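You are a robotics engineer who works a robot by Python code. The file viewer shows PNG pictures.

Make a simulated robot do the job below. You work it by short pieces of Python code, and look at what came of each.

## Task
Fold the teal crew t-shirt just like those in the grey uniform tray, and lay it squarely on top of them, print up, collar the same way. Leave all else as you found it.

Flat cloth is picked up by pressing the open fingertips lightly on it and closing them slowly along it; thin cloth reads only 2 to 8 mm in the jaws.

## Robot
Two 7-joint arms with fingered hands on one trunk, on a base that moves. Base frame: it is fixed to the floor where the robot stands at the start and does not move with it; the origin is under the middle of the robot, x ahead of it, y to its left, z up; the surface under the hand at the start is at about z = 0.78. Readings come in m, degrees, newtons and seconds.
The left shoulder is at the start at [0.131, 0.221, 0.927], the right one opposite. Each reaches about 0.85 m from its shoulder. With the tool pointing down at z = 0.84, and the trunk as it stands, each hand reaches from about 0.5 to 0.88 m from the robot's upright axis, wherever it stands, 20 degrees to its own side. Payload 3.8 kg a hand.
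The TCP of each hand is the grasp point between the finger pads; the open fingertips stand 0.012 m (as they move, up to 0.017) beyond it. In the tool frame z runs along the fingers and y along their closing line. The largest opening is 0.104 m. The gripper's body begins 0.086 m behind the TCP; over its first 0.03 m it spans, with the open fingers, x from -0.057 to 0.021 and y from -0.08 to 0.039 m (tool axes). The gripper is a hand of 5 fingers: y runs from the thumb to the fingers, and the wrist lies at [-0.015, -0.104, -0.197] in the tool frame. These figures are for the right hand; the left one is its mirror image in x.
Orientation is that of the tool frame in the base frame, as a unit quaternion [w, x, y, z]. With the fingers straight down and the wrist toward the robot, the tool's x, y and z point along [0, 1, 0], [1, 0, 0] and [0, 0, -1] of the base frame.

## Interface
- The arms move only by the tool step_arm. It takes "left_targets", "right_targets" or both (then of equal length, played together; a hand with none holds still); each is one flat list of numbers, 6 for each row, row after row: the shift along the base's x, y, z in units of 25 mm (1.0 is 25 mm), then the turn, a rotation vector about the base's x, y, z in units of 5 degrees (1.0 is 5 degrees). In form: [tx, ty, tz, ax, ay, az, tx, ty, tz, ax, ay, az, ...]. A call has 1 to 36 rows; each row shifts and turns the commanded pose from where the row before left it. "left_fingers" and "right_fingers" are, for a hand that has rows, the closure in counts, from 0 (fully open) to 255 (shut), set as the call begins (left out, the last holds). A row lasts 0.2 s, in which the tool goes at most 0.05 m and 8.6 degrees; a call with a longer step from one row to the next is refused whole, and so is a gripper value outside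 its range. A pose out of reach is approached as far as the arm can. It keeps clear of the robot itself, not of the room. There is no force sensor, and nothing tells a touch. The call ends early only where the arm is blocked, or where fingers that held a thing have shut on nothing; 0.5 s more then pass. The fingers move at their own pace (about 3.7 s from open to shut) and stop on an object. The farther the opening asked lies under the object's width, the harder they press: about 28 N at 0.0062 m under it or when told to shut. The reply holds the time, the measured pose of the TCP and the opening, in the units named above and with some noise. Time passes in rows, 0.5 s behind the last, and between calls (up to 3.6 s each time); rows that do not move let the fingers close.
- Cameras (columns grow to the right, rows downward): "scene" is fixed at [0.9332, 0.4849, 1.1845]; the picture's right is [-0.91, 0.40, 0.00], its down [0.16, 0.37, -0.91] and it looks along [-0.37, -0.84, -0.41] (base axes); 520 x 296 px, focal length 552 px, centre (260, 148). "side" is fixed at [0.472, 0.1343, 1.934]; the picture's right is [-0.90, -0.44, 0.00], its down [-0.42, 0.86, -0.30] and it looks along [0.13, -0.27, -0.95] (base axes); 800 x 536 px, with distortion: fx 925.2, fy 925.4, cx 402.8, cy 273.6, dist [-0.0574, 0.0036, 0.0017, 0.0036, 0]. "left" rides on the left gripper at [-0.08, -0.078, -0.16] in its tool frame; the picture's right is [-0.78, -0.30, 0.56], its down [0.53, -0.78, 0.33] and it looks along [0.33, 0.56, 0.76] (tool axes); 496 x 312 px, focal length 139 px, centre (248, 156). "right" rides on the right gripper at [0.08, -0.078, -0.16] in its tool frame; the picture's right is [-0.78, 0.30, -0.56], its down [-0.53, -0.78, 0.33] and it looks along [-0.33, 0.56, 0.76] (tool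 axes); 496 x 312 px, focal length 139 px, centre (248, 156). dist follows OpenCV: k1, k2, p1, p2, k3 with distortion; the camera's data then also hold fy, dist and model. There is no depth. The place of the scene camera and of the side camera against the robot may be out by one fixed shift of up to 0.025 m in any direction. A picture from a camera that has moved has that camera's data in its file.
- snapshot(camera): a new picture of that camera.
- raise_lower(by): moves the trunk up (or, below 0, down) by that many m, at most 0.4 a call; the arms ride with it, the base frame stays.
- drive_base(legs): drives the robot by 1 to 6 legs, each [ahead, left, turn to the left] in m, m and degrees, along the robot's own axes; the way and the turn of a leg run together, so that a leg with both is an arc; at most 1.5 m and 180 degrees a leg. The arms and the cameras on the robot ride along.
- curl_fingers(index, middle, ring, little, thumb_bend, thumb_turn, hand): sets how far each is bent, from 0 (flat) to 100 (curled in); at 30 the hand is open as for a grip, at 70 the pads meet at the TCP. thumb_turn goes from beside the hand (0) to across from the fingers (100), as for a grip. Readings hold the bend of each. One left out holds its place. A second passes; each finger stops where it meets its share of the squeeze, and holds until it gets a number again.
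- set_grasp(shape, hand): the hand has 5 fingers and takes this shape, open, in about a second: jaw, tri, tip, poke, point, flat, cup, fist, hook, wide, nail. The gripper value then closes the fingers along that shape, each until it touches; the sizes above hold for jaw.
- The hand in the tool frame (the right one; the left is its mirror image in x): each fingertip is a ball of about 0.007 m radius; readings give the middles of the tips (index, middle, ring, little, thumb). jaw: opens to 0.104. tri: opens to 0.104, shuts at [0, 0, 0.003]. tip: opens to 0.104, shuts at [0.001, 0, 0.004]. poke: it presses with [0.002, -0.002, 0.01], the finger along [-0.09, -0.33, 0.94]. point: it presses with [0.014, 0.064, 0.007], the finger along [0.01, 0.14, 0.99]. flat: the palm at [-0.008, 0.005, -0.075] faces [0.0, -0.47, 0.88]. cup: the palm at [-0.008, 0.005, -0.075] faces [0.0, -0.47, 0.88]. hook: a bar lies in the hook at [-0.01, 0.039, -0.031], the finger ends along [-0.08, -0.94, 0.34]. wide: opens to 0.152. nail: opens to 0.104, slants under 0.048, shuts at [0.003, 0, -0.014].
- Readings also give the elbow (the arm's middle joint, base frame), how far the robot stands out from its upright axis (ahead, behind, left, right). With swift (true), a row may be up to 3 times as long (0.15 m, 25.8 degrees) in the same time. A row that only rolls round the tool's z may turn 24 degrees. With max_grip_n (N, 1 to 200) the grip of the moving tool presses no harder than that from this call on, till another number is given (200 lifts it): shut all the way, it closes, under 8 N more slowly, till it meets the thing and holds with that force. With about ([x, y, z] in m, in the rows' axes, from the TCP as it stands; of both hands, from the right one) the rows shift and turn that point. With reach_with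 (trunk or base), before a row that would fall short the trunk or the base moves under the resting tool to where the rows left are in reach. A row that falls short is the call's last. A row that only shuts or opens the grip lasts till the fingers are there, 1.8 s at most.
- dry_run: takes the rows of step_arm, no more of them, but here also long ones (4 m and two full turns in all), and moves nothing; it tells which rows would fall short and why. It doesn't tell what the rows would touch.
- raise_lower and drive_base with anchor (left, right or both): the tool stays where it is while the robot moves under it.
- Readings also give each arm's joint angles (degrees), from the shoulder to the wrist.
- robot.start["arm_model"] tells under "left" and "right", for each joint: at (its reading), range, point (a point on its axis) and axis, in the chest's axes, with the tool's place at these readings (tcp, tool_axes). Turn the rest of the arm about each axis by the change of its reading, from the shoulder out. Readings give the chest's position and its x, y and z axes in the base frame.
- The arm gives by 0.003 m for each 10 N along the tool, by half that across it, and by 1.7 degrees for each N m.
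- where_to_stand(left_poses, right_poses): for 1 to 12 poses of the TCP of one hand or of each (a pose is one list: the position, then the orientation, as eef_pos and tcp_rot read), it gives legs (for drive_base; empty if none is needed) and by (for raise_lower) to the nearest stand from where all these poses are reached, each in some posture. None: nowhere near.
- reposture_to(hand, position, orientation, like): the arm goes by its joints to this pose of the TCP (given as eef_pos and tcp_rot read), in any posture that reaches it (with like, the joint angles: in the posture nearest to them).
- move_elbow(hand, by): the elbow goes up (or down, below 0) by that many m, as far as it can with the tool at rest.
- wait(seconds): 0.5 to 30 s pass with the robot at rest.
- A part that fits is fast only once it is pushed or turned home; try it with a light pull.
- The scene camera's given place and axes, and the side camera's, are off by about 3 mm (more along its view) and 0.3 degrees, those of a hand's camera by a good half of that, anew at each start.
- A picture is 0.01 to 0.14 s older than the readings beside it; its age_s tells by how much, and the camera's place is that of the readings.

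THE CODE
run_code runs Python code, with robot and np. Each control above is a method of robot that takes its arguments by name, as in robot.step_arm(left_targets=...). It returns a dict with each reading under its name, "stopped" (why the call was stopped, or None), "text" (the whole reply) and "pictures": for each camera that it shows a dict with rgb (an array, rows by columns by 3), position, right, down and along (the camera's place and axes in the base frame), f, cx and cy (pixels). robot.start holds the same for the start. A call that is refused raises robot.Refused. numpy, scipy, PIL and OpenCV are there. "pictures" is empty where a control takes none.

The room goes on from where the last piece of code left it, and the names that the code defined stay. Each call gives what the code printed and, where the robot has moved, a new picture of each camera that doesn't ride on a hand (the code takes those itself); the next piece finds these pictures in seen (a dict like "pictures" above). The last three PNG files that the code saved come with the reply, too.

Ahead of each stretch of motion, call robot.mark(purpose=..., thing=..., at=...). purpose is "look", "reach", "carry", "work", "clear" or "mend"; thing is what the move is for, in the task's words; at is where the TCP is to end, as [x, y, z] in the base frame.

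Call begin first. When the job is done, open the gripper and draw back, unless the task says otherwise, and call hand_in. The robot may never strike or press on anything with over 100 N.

Request:
begin()

```text
The code runs in /workdir/runs/start0.
time: 0.0
left_eef_pos: [0.5082, 0.1117, 0.9851]
left_tcp_rot: [0.004, 0.708, 0.706, 0.001]
left_gripper_width: 0.1037
left_shape: jaw
left_bend: [30.0, 30.0, 30.0, 30.0, 30.0, 97.0]
left_fingertips: [[-0.0061, 0.0589, 0.0029], [0.0115, 0.0584, 0.0046], [0.0283, 0.0599, 0.0006], [0.0427, 0.0568, -0.0194], [0.0001, -0.0591, 0.0016]]
left_joint angles: [151.3, 47.6, -81.9, 115.1, 92.1, -96.5, 67.5]
left_elbow: [0.3051, 0.4171, 1.058]
right_eef_pos: [0.4595, -0.3198, 0.9539]
right_tcp_rot: [0.001, 0.709, 0.705, 0.002]
right_gripper_width: 0.1037
right_shape: jaw
right_bend: [30.0, 30.0, 30.0, 30.0, 30.0, 97.0]
right_fingertips: [[0.0062, 0.058, 0.0022], [-0.0116, 0.0595, 0.0048], [-0.0276, 0.0592, 0.0003], [-0.0432, 0.0564, -0.0188], [-0.0006, -0.0582, 0.002]]
right_joint angles: [61.6, 112.7, 0.3, 125.9, -71.8, 76.3, -145.7]
right_elbow: [0.088, -0.4901, 1.035]
trunk travel left (down, up): [-0.043, 0.414]
robot x, y, heading: [-0.0047, 0.0027, 0.1]
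stands out: [0.58, 0.32, 0.48, 0.57]
chest position: [0.0947, 0.0, 0.9436]
chest axes: [[0.9031, 0.0001, -0.4295], [0.0, 1.0, 0.0], [0.4295, 0.0, 0.9031]]
at 0 s; pictures: scene, side
```

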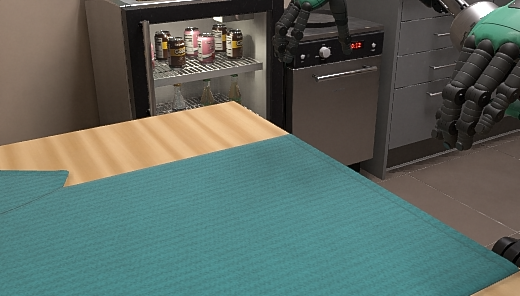

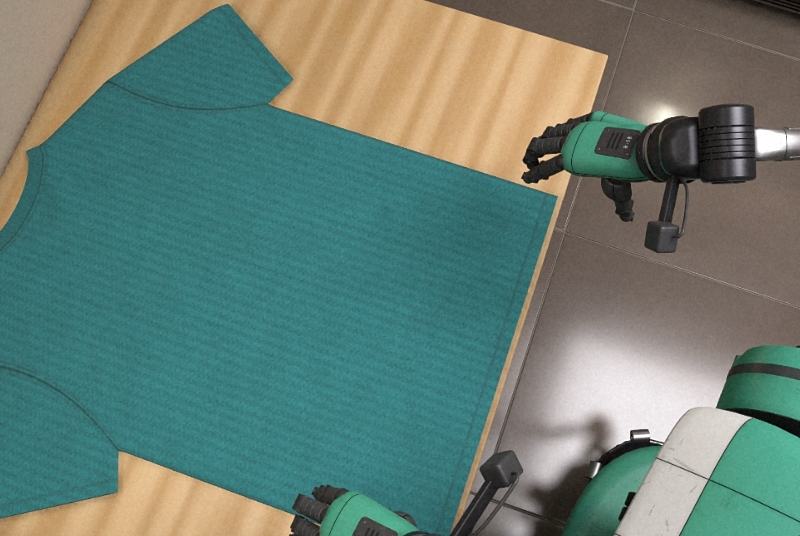

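```python
from PIL import Image
import json
print(robot.start.keys())
print(robot.start['arm_model'])
def save(p,name,s=1):
    im=Image.fromarray(np.asarray(p['rgb']).astype(np.uint8))
    if s!=1: im=im.resize((int(im.width*s),int(im.height*s)),Image.LANCZOS)
    im.save(name)
P0={}
for c in ['left','right','side','scene']:
    r=robot.snapshot(camera=c)
    p=r['pictures'][c]; P0[c]=p
    print(c,{k:v for k,v in p.items() if k!='rgb'})
save(P0['left'],'l0.png',3);save(P0['right'],'r0.png',3)
```

```text
dict_keys(['stopped', 'text', 'time', 'left_eef_pos', 'left_tcp_rot', 'left_gripper_width', 'left_shape', 'left_bend', 'left_fingertips', 'left_joint angles', 'left_elbow', 'right_eef_pos', 'right_tcp_rot', 'right_gripper_width', 'right_shape', 'right_bend', 'right_fingertips', 'right_joint angles', 'right_elbow', 'trunk travel left (down, up)', 'robot x, y, heading', 'stands out', 'chest position', 'chest axes', 'pictures', 'arm_model'])
{'left': {'at': [151.27, 47.62, -81.88, 115.06, 92.09, -96.5, 67.54], 'range': [[-66.0, 170.0], [-23.0, 147.0], [-147.0, 147.0], [2.0, 144.0], [-164.0, 164.0], [-115.0, 115.0], [-172.0, 172.0]], 'point': [[0.0396, 0.1521, 0.0001], [0.0396, 0.2211, 0.0001], [0.068, 0.2859, 0.0519], [0.1409, 0.4171, 0.1937], [0.1596, 0.3323, 0.2596], [0.175, 0.1277, 0.3471], [0.2239, 0.1275, 0.322]], 'axis': [[0.0, -1.0, 0.0], [-0.877, 0.0, 0.4804], [-0.3238, -0.7388, -0.5911], [0.9184, -0.0953, -0.384], [-0.0689, 0.9173, -0.3922], [-0.4229, -0.3829, -0.8213], [-0.8899, 0.0047, 0.4561]], 'slides': [False, False, False, False, False, False, False], 'tcp': [0.355, 0.1116, 0.2152], 'tool_axes': [[0.0038, 1.0, -0.003], [0.8998, -0.0021, 0.4363], [0.4362, -0.0043, -0.8998]]}, 'right': {'at': [61.58, 112.68, 0.33, 125.89, -71.83, 76.34, -145.68], 'range': [[-66.0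, 170.0], [-23.0, 147.0], [-147.0, 147.0], [2.0, 144.0], [-164.0, 164.0], [-115.0, 115.0], [-172.0, 172.0]], 'point': [[0.0396, -0.152, 0.0001], [0.0396, -0.2211, 0.0001], [0.0099, -0.3019, 0.0162], [-0.0455, -0.4904, 0.0798], [0.0154, -0.4556, 0.1632], [0.1449, -0.3345, 0.2986], [0.1938, -0.3346, 0.2734]], 'axis': [[0.0, -1.0, 0.0], [-0.4757, 0.0, -0.8796], [-0.3392, -0.9227, 0.1835], [-0.8143, 0.3856, 0.4339], [0.5804, 0.5427, 0.6071], [-0.2551, 0.8292, -0.4973], [0.8885, -0.0018, -0.4589]], 'slides': [False, False, False, False, False, False, False], 'tcp': [0.3246, -0.3197, 0.1662], 'tool_axes': [[0.0044, 1.0, 0.0045], [0.9012, -0.0059, 0.4334], [0.4334, 0.0022, -0.9012]]}}
left {'position': array([0.4295, 0.0315, 1.1457]), 'right': array([-0.2928, -0.778 , -0.5558]), 'down': array([-0.7737,  0.5343, -0.3404]), 'along': array([ 0.5619,  0.3303, -0.7584]), 'f': 139.3, 'cx': 248.0, 'cy': 156.0, 'age_s': 0.032}
right {'position': array([ 0.3824, -0.2401,  1.1145]), 'right': array([ 0.2899, -0.7789,  0.5562]), 'down': array([-0.7779, -0.5302, -0.3371]), 'along': array([ 0.5574, -0.3351, -0.7596]), 'f': 139.3, 'cx': 248.0, 'cy': 156.0, 'age_s': 0.022}
side {'position': array([0.472 , 0.1343, 1.934 ]), 'right': array([-0.8977, -0.4405,  0.    ]), 'down': array([-0.4201,  0.8561, -0.3008]), 'along': array([ 0.1325, -0.2701, -0.9537]), 'f': 925.2, 'cx': 402.8, 'cy': 273.6, 'fy': 925.4, 'dist': array([-0.0574,  0.0036,  0.0017,  0.0036,  0.    ]), 'model': 'radial', 'age_s': 0.08}
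scene {'position': array([0.9332, 0.4849, 1.1845]), 'right': array([-0.9145,  0.4047,  0.    ]), 'down': array([ 0.1639,  0.3705, -0.9143]), 'along': array([-0.37  , -0.8361, -0.4051]), 'f': 552.3, 'cx': 260.0, 'cy': 148.0, 'age_s': 0.106}
at 0 s; pictures: l0.png, r0.png
```

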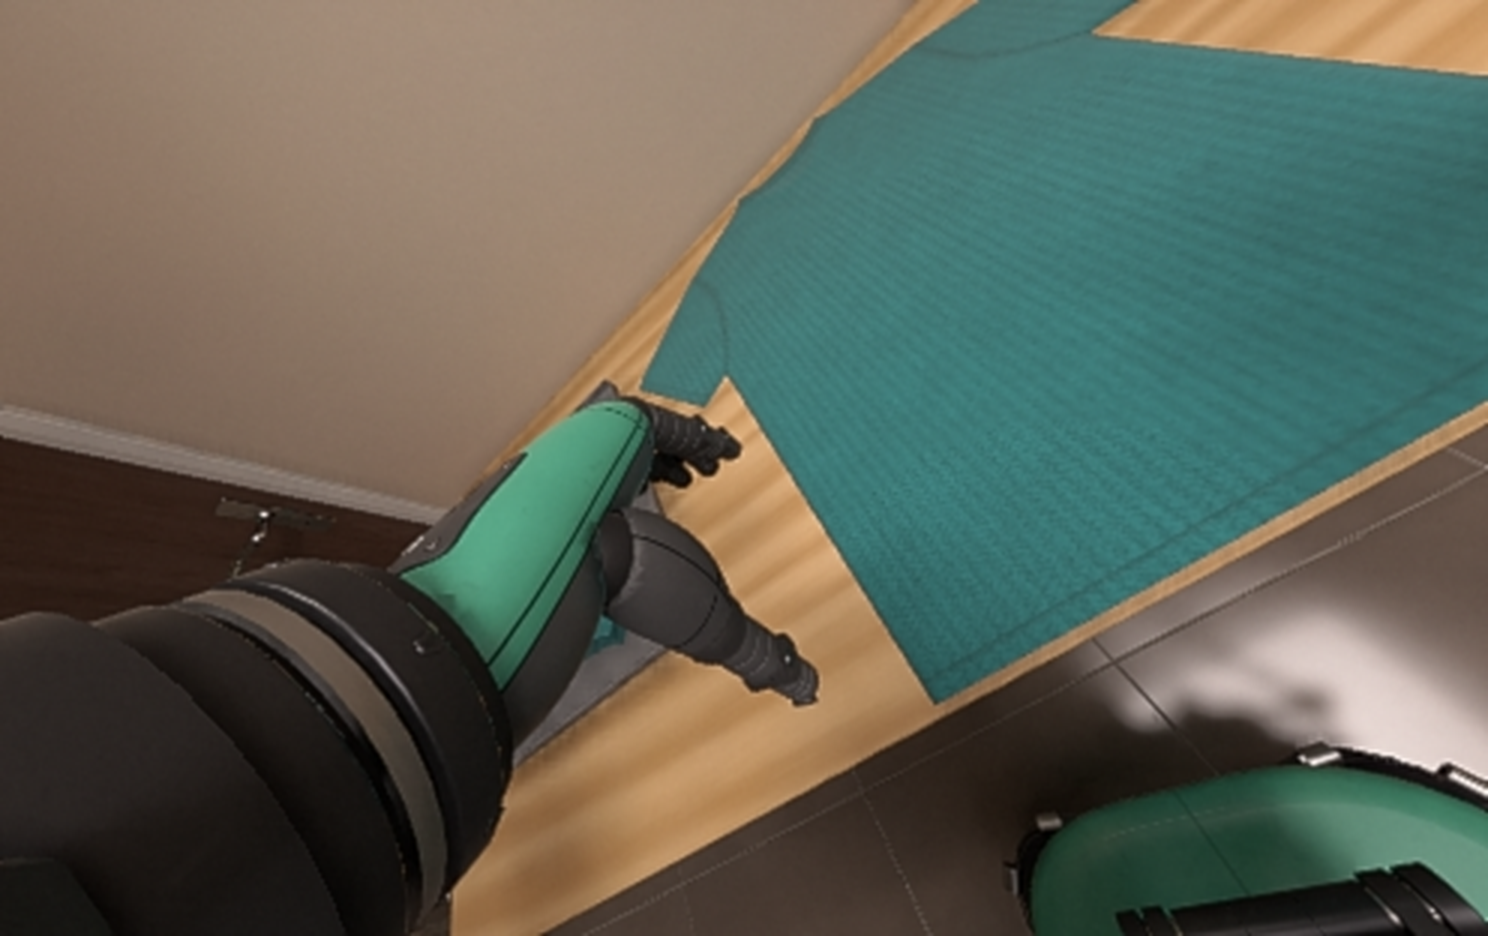

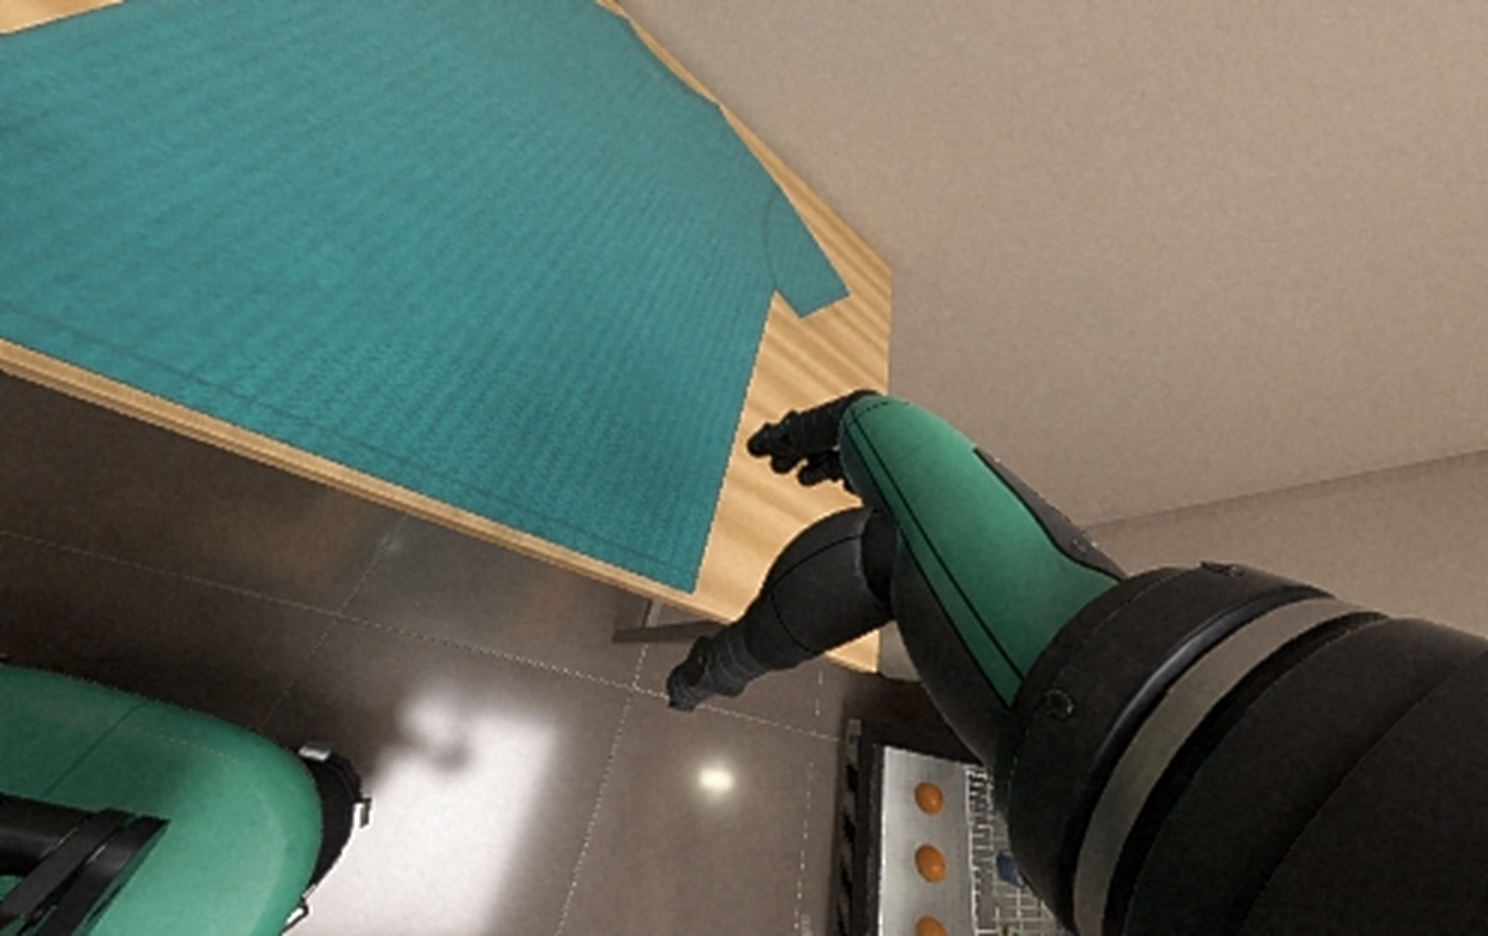

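```python
import cv2
from scipy.spatial.transform import Rotation as Rot
from PIL import ImageDraw
def proj(p,X):
    X=np.asarray(X,float); d=X-np.asarray(p['position'])
    x=d@np.asarray(p['right']); y=d@np.asarray(p['down']); z=d@np.asarray(p['along'])
    zz=np.where(z>1e-4,z,np.nan)
    a=x/zz;b=y/zz
    if 'dist' in p and p['dist'] is not None:
        k1,k2,p1,p2,k3=p['dist']; r2=a*a+b*b
        g=1+k1*r2+k2*r2*r2+k3*r2**3
        a,b=a*g+2*p1*a*b+p2*(r2+2*a*a), b*g+p1*(r2+2*b*b)+2*p2*a*b
    return np.stack([p['cx']+p['f']*a,p['cy']+p.get('fy',p['f'])*b],-1)
def ray(p,u,v):
    a=(u-p['cx'])/p['f']; b=(v-p['cy'])/p.get('fy',p['f'])
    if 'dist' in p and p['dist'] is not None:
        K=np.array([[p['f'],0,p['cx']],[0,p['fy'],p['cy']],[0,0,1]])
        a,b=cv2.undistortPoints(np.array([[[u,v]]],float),K,np.array(p['dist'],float))[0,0]
    d=a*np.asarray(p['right'])+b*np.asarray(p['down'])+np.asarray(p['along'])
    return d/np.linalg.norm(d)
def bp(p,u,v,z=0.78):
    d=ray(p,u,v); o=np.asarray(p['position']); return o+d*(z-o[2])/d[2]
def tri(obs):
    A=np.zeros((3,3));b=np.zeros(3)
    for p,u,v in obs:
        d=ray(p,u,v);M=np.eye(3)-np.outer(d,d);A+=M;b+=M@np.asarray(p['position'])
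    X=np.linalg.solve(A,b)
    return X,[np.round(proj(p,X)-[u,v],1) for p,u,v in obs]
def ortho(p,z=0.78,xr=(0.3,1.3),yr=(-0.7,0.9),res=0.00125,name=None,grid=0.1):
    xs=np.arange(xr[1],xr[0],-res); ys=np.arange(yr[1],yr[0],-res)
    Y,X=np.meshgrid(ys,xs)
    uv=proj(p,np.stack([X,Y,np.full_like(X,z)],-1))
    uv=np.nan_to_num(uv,nan=-100).astype(np.float32)
    img=cv2.remap(np.asarray(p['rgb']).astype(np.uint8),uv[...,0]-0.5,uv[...,1]-0.5,cv2.INTER_CUBIC)
    im=Image.fromarray(img)
    if grid:
        d=ImageDraw.Draw(im,'RGBA')
        for x in np.arange(np.ceil(xr[0]/grid)*grid,xr[1],grid):
            r=(xr[1]-x)/res; d.line([(0,r),(im.width,r)],fill=(255,255,255,70)); d.text((2,r),'%.2f'%x,fill=(255,255,0,255))
        for y in np.arange(np.ceil(yr[0]/grid)*grid,yr[1],grid):
            c=(yr[1]-y)/res; d.line([(c,0),(c,im.height)],fill=(255,255,255,70)); d.text((c+2,2),'%.2f'%y,fill=(255,255,0,255))
    if name: im.save(name)
    return im
ortho(P0['side'],name='a.png');ortho(P0['left'],name='b.png');ortho(P0['right'],name='c.png')
```

```text
at 0 s; pictures: a.png, b.png, c.png
```

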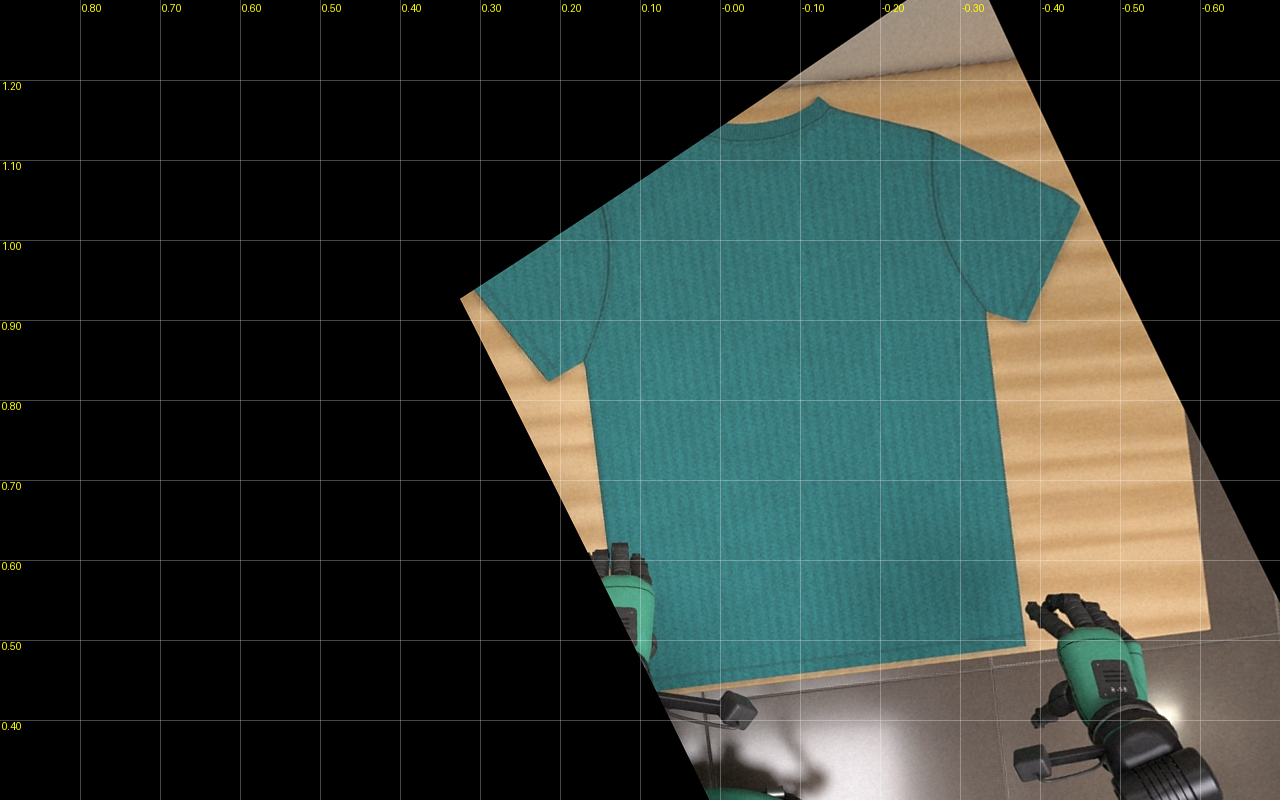

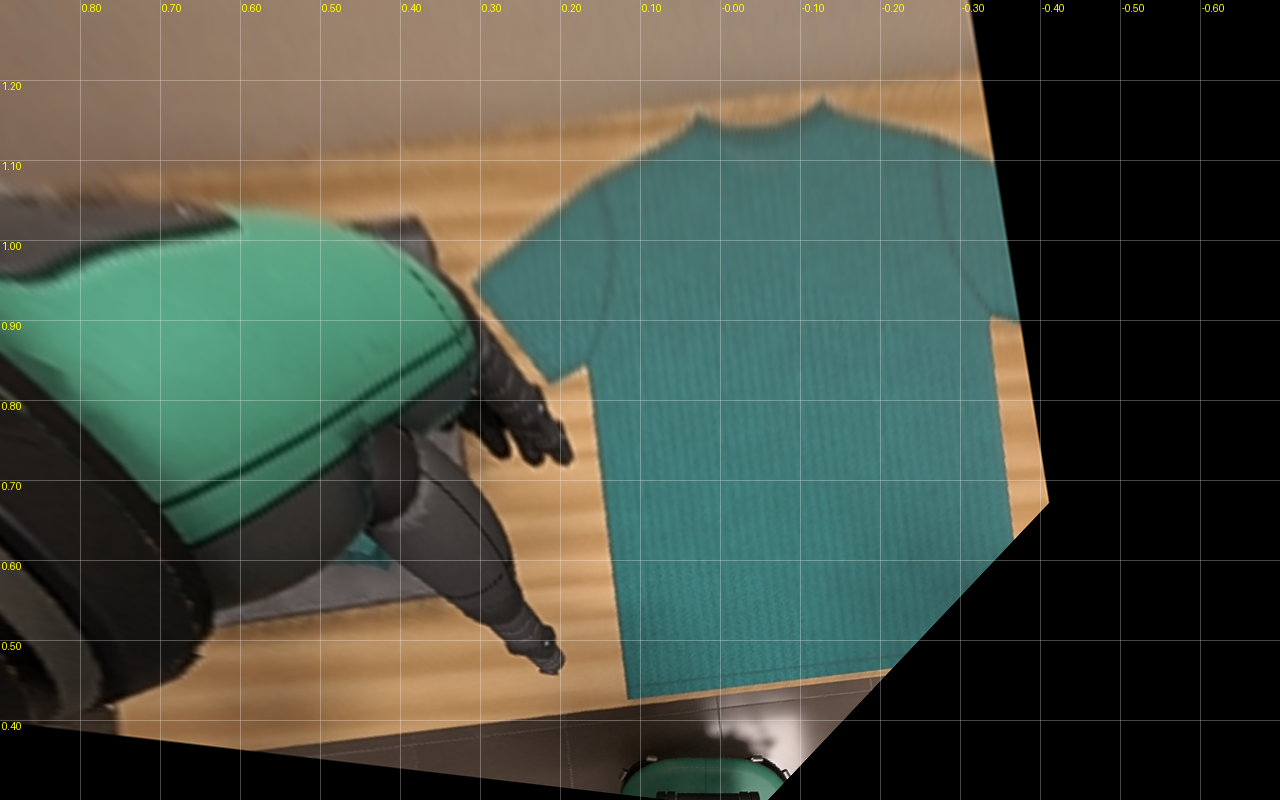

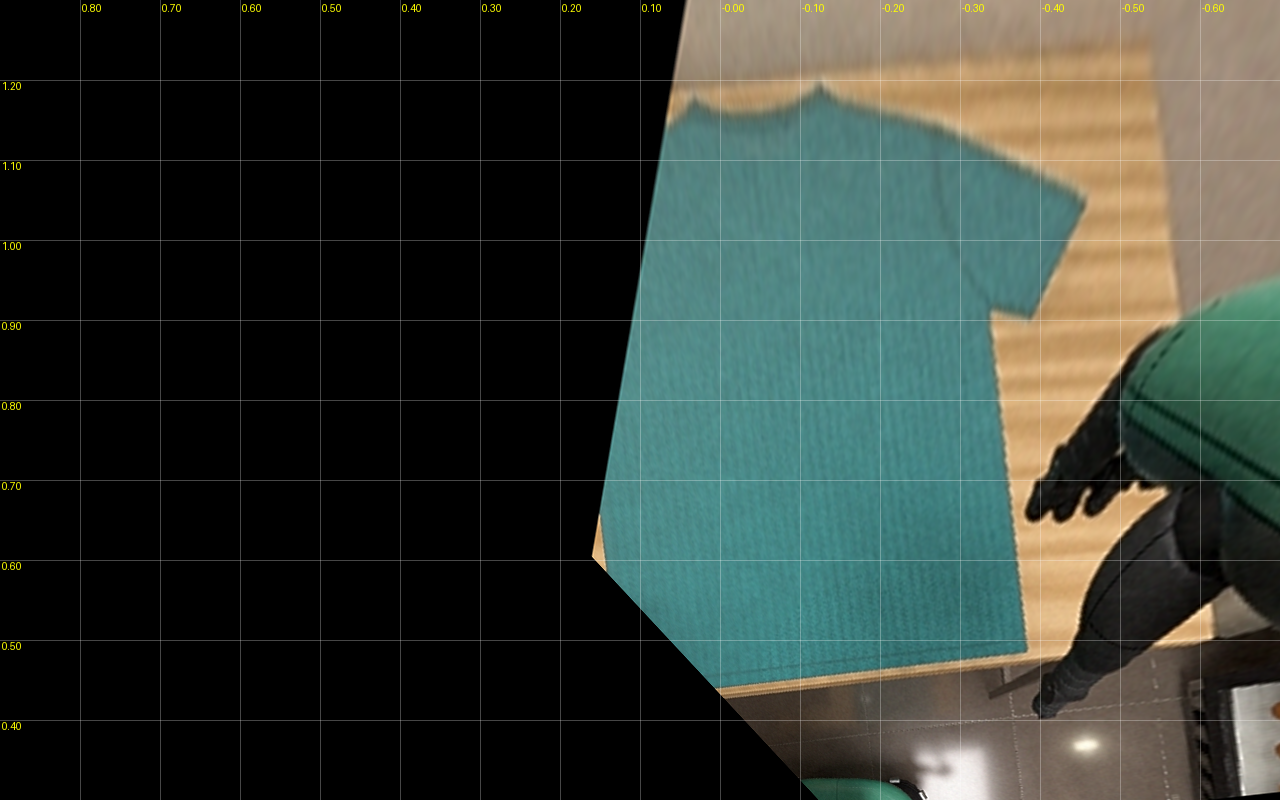

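```python
from scipy.spatial.transform import Slerp
def q2R(q): return Rot.from_quat([q[1],q[2],q[3],q[0]])
def R2q(R):
    x,y,z,w=R.as_quat(); return [float(w),float(x),float(y),float(z)]
RD=Rot.from_matrix(np.array([[0,1,0],[1,0,0],[0,0,-1]]).T)
def ori(yaw=0,pitch=0,roll=0):
    # yaw about z; pitch>0 tips the fingers forward (away from the wrist); roll about the heading
    return Rot.from_euler('z',yaw,degrees=True)*Rot.from_euler('x',roll,degrees=True)*Rot.from_euler('y',-pitch,degrees=True)*RD
S={'last':robot.start}
def cur(h):
    r=S['last']; return np.array(r[h+'_eef_pos'],float), q2R(r[h+'_tcp_rot'])
def show(r,keys=None):
    for k in ['stopped','time','left_eef_pos','left_tcp_rot','left_gripper_width','left_joint angles','left_elbow','right_eef_pos','right_tcp_rot','right_gripper_width','right_joint angles','right_elbow','robot x, y, heading','chest position','trunk travel left (down, up)']:
        if k in r: print(k,':',r[k])
def rows_from(poses,p0,R0):
    out=[]
    for p,R in poses:
        out+=list((np.asarray(p)-p0)/0.025)+list((R*R0.inv()).as_rotvec(degrees=True)/5)
        p0,R0=np.asarray(p),R
    return [float(x) for x in out]
def ease(t): return t*t*(3-2*t)
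def seg(p0,R0,p1,R1,n,e=True):
    sl=Slerp([0,1],Rot.concatenate([R0,R1])); o=[]
    for i in range(1,n+1):
        t=i/n
        if e: t=0.5*t+0.5*ease(t)
        o.append((np.asarray(p0)*(1-t)+np.asarray(p1)*t,sl(t)))
    return o
p0,R0=cur('left')
path=seg(p0,R0,[0.64,0.58,1.02],ori(10,0,0),14)
r=robot.dry_run(left_targets=rows_from(path,p0,R0)); print(r['text'])
```

```text
every row is in reach
left fingertips at the last pose, as now bent (base frame): [[0.698, 0.584, 1.017], [0.696, 0.601, 1.016], [0.694, 0.618, 1.02], [0.688, 0.632, 1.039], [0.581, 0.57, 1.018]]
at 0 s; pictures: scene, side
```

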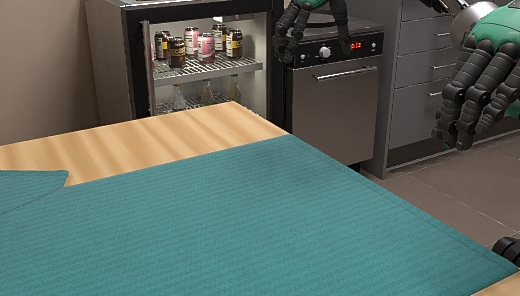

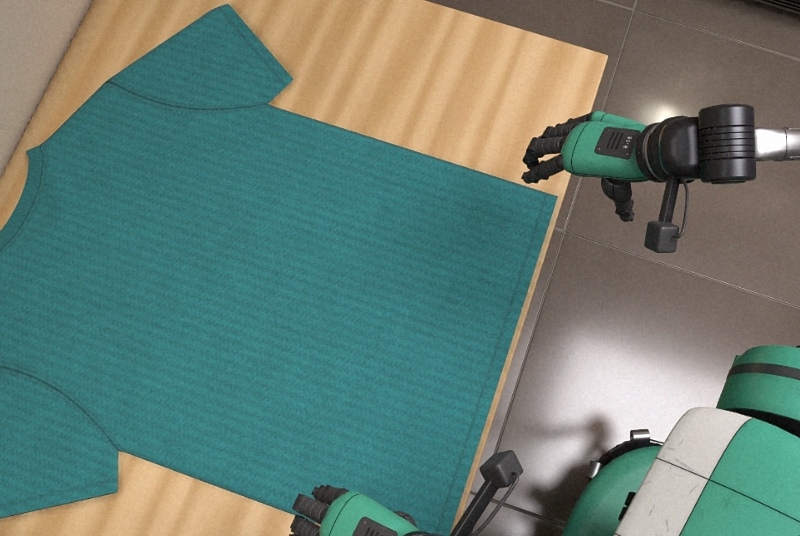

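```python
def snap(c):
    return robot.snapshot(camera=c)['pictures'][c]
def step(**k):
    r=robot.step_arm(**k); S['last']=r
    if r['stopped']: print('STOPPED',r['stopped'])
    return r
tgt=[0.65,0.66,1.0]
robot.mark(purpose='look',thing='folded shirts in the grey uniform tray',at=tgt)
p0,R0=cur('left')
path=seg(p0,R0,tgt,ori(15,0,0),16)
r=step(left_targets=rows_from(path,p0,R0)); show(r)
T1=snap('left'); save(T1,'l1.png',3)
ortho(T1,z=0.80,xr=(0.4,1.15),yr=(0.1,0.9),res=0.0008,name='b.png',grid=0.05)
```

```text
stopped : None
time : 4.4
left_eef_pos : [0.6395, 0.6224, 0.9985]
left_tcp_rot : [-0.001, 0.617, 0.787, 0.0]
left_gripper_width : 0.1037
left_joint angles : [146.9, 44.5, -74.1, 11.2, 69.9, -84.6, -22.2]
left_elbow : [0.32, 0.4061, 1.0541]
right_eef_pos : [0.4593, -0.3197, 0.9539]
right_tcp_rot : [0.001, 0.709, 0.705, 0.002]
right_gripper_width : 0.1037
right_joint angles : [61.6, 112.6, 0.1, 126.0, -71.9, 76.3, -145.6]
right_elbow : [0.0881, -0.4914, 1.036]
robot x, y, heading : [-0.0047, 0.0027, 0.1]
chest position : [0.0945, 0.0001, 0.9444]
trunk travel left (down, up) : [-0.043, 0.414]
at 4 s; pictures: scene, side, l1.png, b.png
```

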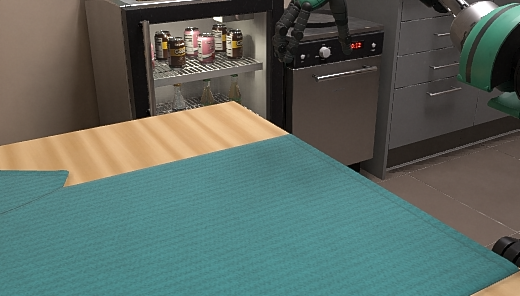

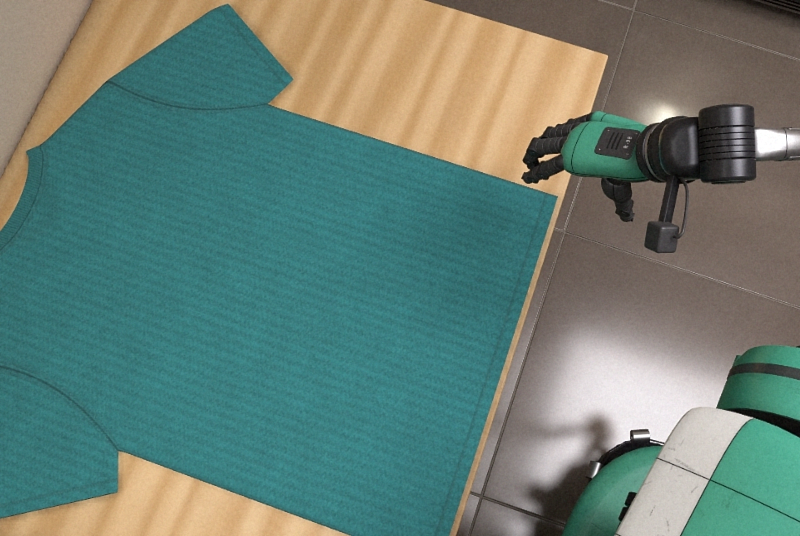

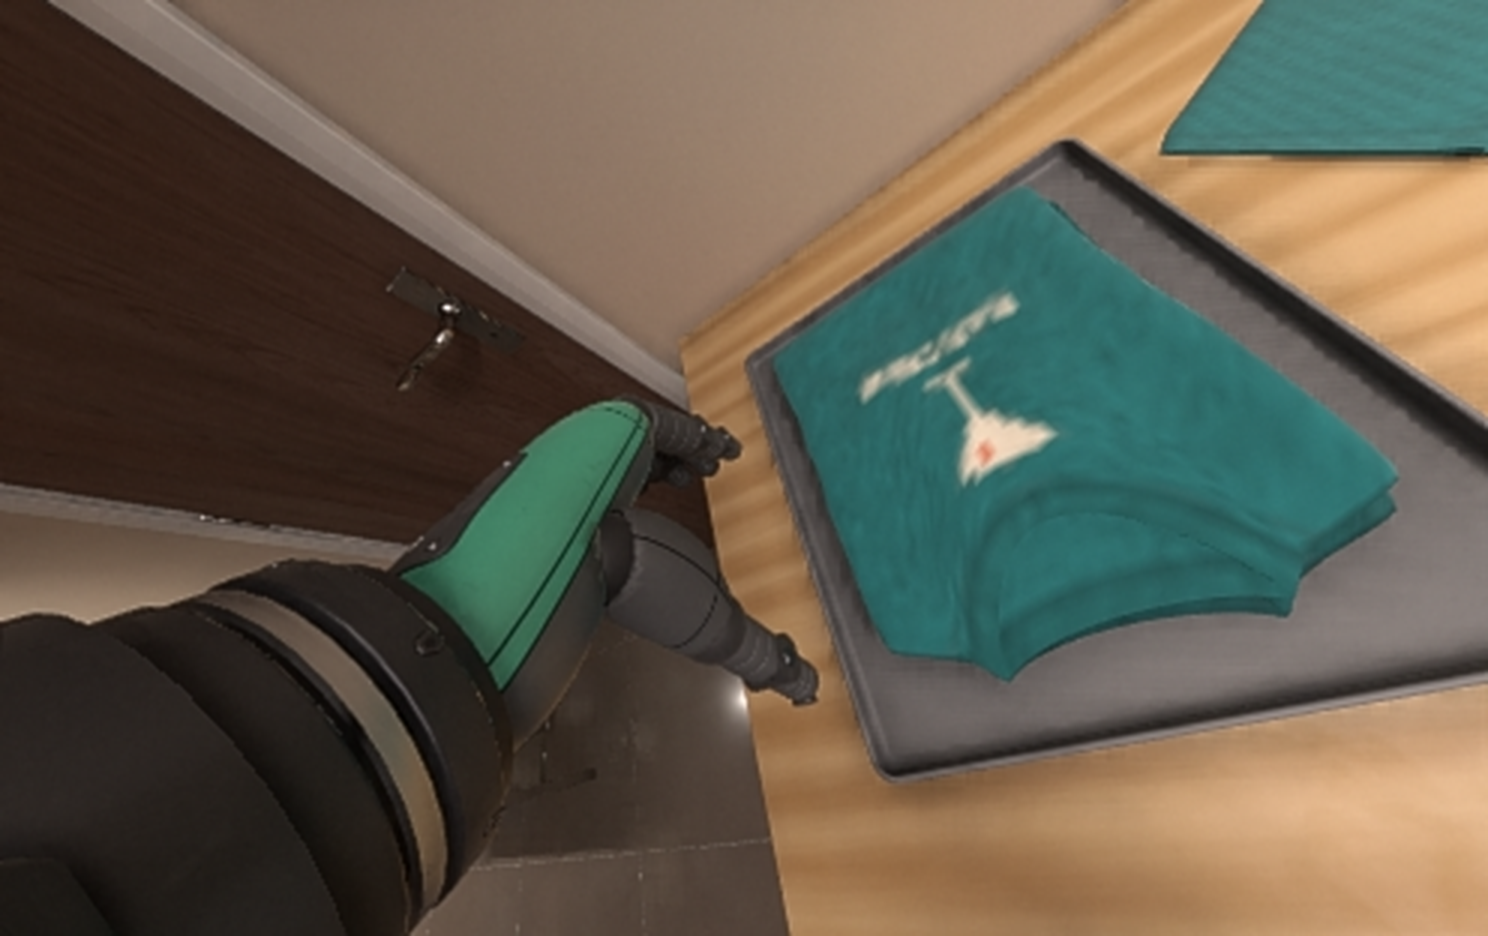

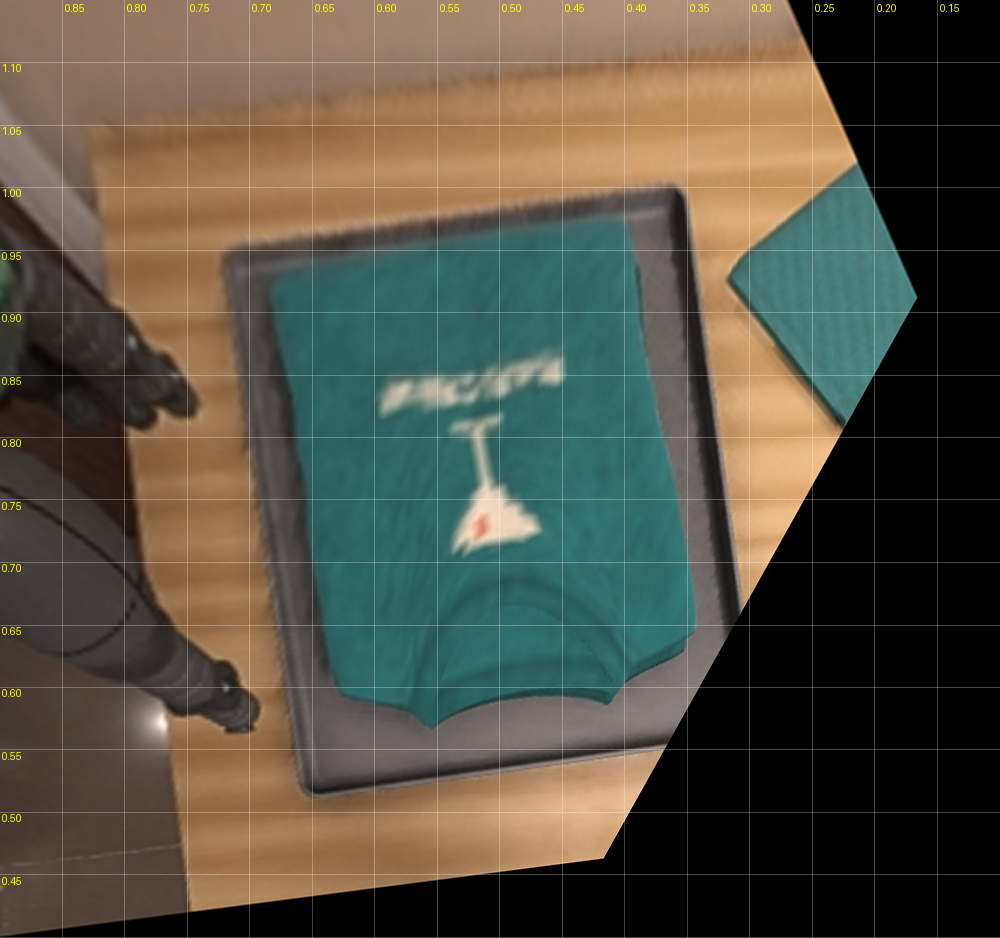

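```python
print(S['last']['text'])
def avg(c,n=6):
    ps=[snap(c) for _ in range(n)]
    p=dict(ps[-1]); p['rgb']=np.mean([np.asarray(q['rgb'],float) for q in ps],0); return p
T1=avg('left'); SD0=avg('side'); SC0=avg('scene')
def crop(p,box,s,name,gamma=1.0):
    a=np.asarray(p['rgb'],float)/255
    a=(np.clip(a,0,1)**gamma*255).astype(np.uint8)
    im=Image.fromarray(a).crop(box); im=im.resize((im.width*s,im.height*s),Image.BICUBIC); im.save(name)
crop(T1,(240,30,496,270),5,'a.png',0.7)
crop(SC0,(0,90,520,296),3,'b.png',0.8)
crop(SD0,(0,0,320,280),4,'c.png',0.8)
```

```text
time: 4.4
left_eef_pos: [0.6395, 0.6224, 0.9985]
left_tcp_rot: [-0.001, 0.617, 0.787, 0.0]
left_gripper_width: 0.1037
left_shape: jaw
left_bend: [30.0, 30.0, 30.0, 30.0, 30.0, 97.0]
left_fingertips: [[-0.0061, 0.0589, 0.0029], [0.0115, 0.0584, 0.0046], [0.0283, 0.0599, 0.0006], [0.0427, 0.0568, -0.0194], [0.0001, -0.0591, 0.0016]]
left_joint angles: [146.9, 44.5, -74.1, 11.2, 69.9, -84.6, -22.2]
left_elbow: [0.32, 0.4061, 1.0541]
left hand out of reach, approached as far as the arm can: row 15 (row 15: the arm is stretched; short by 0.018 m and 0.0 degrees)
right_eef_pos: [0.4593, -0.3197, 0.9539]
right_tcp_rot: [0.001, 0.709, 0.705, 0.002]
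right_gripper_width: 0.1037
right_shape: jaw
right_bend: [30.0, 30.0, 30.0, 30.0, 30.0, 97.0]
right_fingertips: [[0.0062, 0.058, 0.0022], [-0.0116, 0.0595, 0.0048], [-0.0276, 0.0592, 0.0003], [-0.0432, 0.0564, -0.0188], [-0.0006, -0.0582, 0.002]]
right_joint angles: [61.6, 112.6, 0.1, 126.0, -71.9, 76.3, -145.6]
right_elbow: [0.0881, -0.4914, 1.036]
left joints allow a turn about the tool's z of: [0.0, 0.0]
trunk travel left (down, up): [-0.043, 0.414]
robot x, y, heading: [-0.0047, 0.0027, 0.1]
stands out: [0.71, 0.32, 0.69, 0.57]
chest position: [0.0945, 0.0001, 0.9444]
chest axes: [[0.9036, 0.0, -0.4283], [0.0, 1.0, 0.0], [0.4283, 0.0, 0.9036]]
at 4 s; pictures: a.png, b.png, c.png
```

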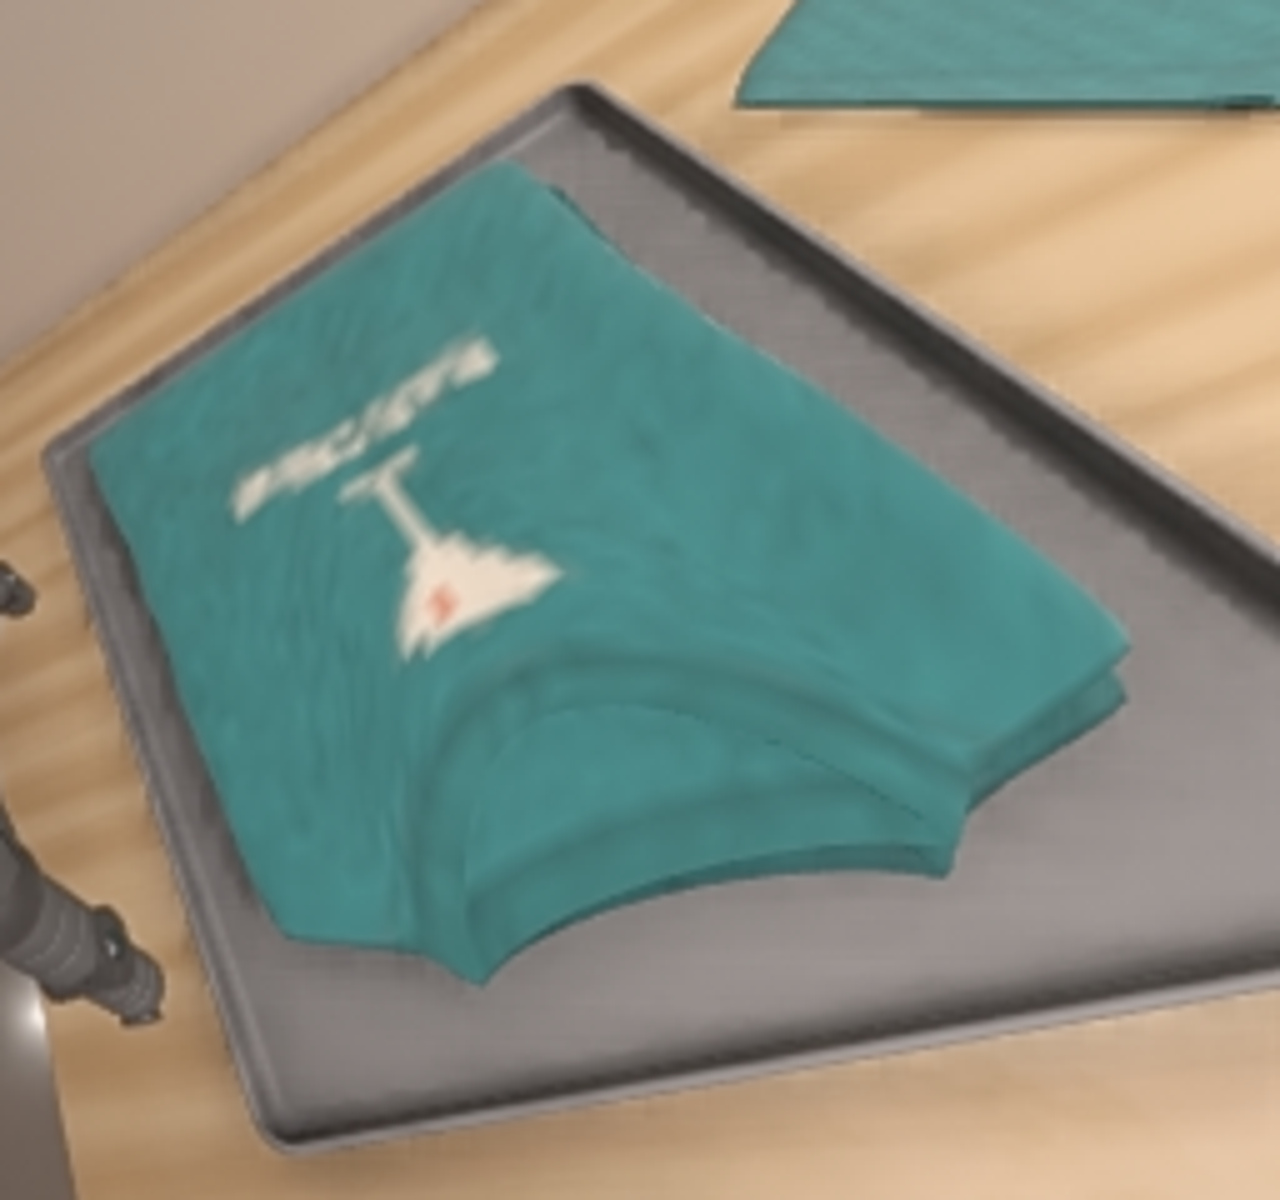

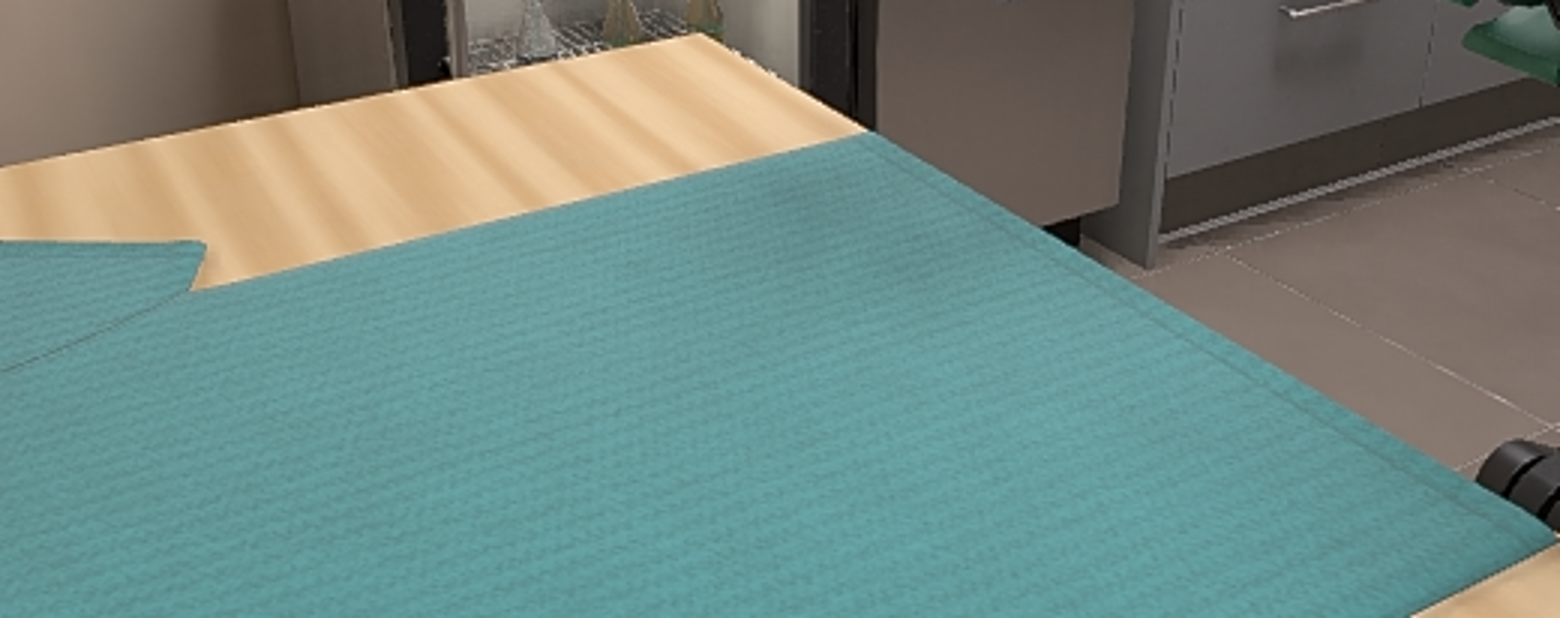

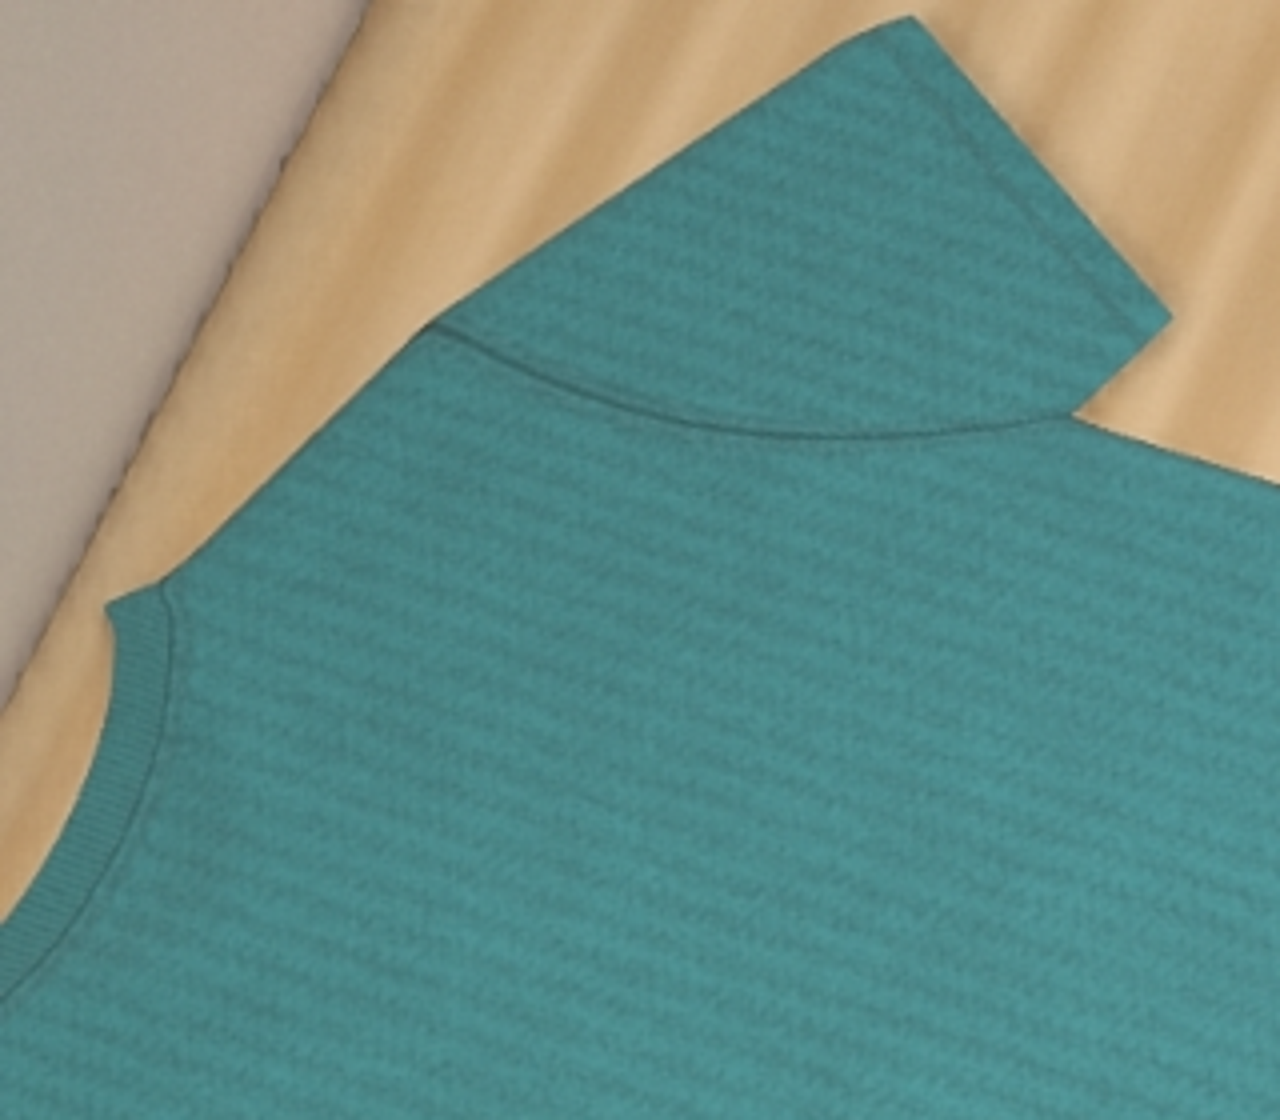

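```python
def montage(items,name,s=10,w=16):
    W=2*w*s; n=len(items); cols=min(n,4); rows=(n+cols-1)//cols
    M=Image.new('RGB',(cols*W,rows*W))
    for i,(p,u,v) in enumerate(items):
        u0,v0=int(round(u)),int(round(v))
        im=Image.fromarray(np.asarray(p['rgb']).astype(np.uint8)).crop((u0-w,v0-w,u0+w,v0+w)).resize((W,W),Image.BICUBIC)
        d=ImageDraw.Draw(im); x=(u-u0+w)*s;y=(v-v0+w)*s
        d.line([(x-6,y),(x+6,y)],fill='red');d.line([(x,y-6),(x,y+6)],fill='red'); d.text((3,3),'%d: %.1f %.1f'%(i,u,v),fill='yellow')
        M.paste(im,((i%cols)*W,(i//cols)*W))
    M.save(name)
L0,R0p=P0['left'],P0['right']
pts={
'hemR':[(SD0,557.5,196),(R0p,231,197.7),(SC0,290,133.3)],
'pitR':[(SD0,268.5,103.5),(R0p,258.7,97),(L0,364,11.7),(SC0,63.5,187)],
'pitL':[(SD0,118,450),(L0,242.3,125.3)],
'slLlow':[(SD0,117.5,493),(L0,234.3,135.3)],
'slRlow':[(SD0,293,79.3),(R0p,267.3,106.3),(SC0,69,170.7)],
'tabR':[(SD0,607.5,55),(SC0,232.5,101),(R0p,292.7,224.3)],
'slLtip':[(L0,214,129),(T1,387.3,51)],
'hemL':[(L0,311.7,235),(SC0,519.5,269.5)],
'trayFR':[(L0,202.3,126.7),(T1,355.5,46.3)],
'colR':[(SD0,26.3,151.3),(L0,271.5,40),(R0p,239.5,35)],
}
items=[]
for k,o in pts.items():
    X,e=tri(o); print(k,X.round(4),e); items+=o
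montage(items[:16],'a.png');montage(items[16:],'b.png')
```

```text
hemR [ 0.489  -0.3815  0.7835] [array([3.5, 1. ]), array([ 0.3, -1.4]), array([-0.8,  0.4])]
pitR [ 0.9067 -0.3364  0.7802] [array([ 3.4, -0.8]), array([-0.8,  0.2]), array([-1.1, -0.8]), array([-1.3,  0.2])]
pitL [0.8531 0.1705 0.7698] [array([ 0.1, -0. ]), array([ 0., -0.])]
slLlow [0.8233 0.2149 0.7809] [array([ 0.1, -0.6]), array([-0.1,  0.1])]
slRlow [ 0.8932 -0.3838  0.7852] [array([ 3.1, -1.7]), array([-0.9, -0.5]), array([-1.7, -0.2])]
tabR [ 0.5104 -0.6208  0.7752] [array([ 4.4, -1.2]), array([0.5, 0.6]), array([-0.5, -2.2])]
slLtip [0.9465 0.3062 0.7789] [array([-0.1, -0.1]), array([-0. ,  0.2])]
hemL [0.4275 0.1133 0.7843] [array([ 0.3, -0.9]), array([1.7, 0.1])]
trayFR [0.9954 0.3567 0.8002] [array([-0.2, -0.4]), array([-0. ,  0.9])]
colR [ 1.1787 -0.1253  0.7818] [array([ 1.4, -2.1]), array([-0.9, -0.5]), array([-0.7,  0.7])]
at 4 s; pictures: a.png, b.png
```

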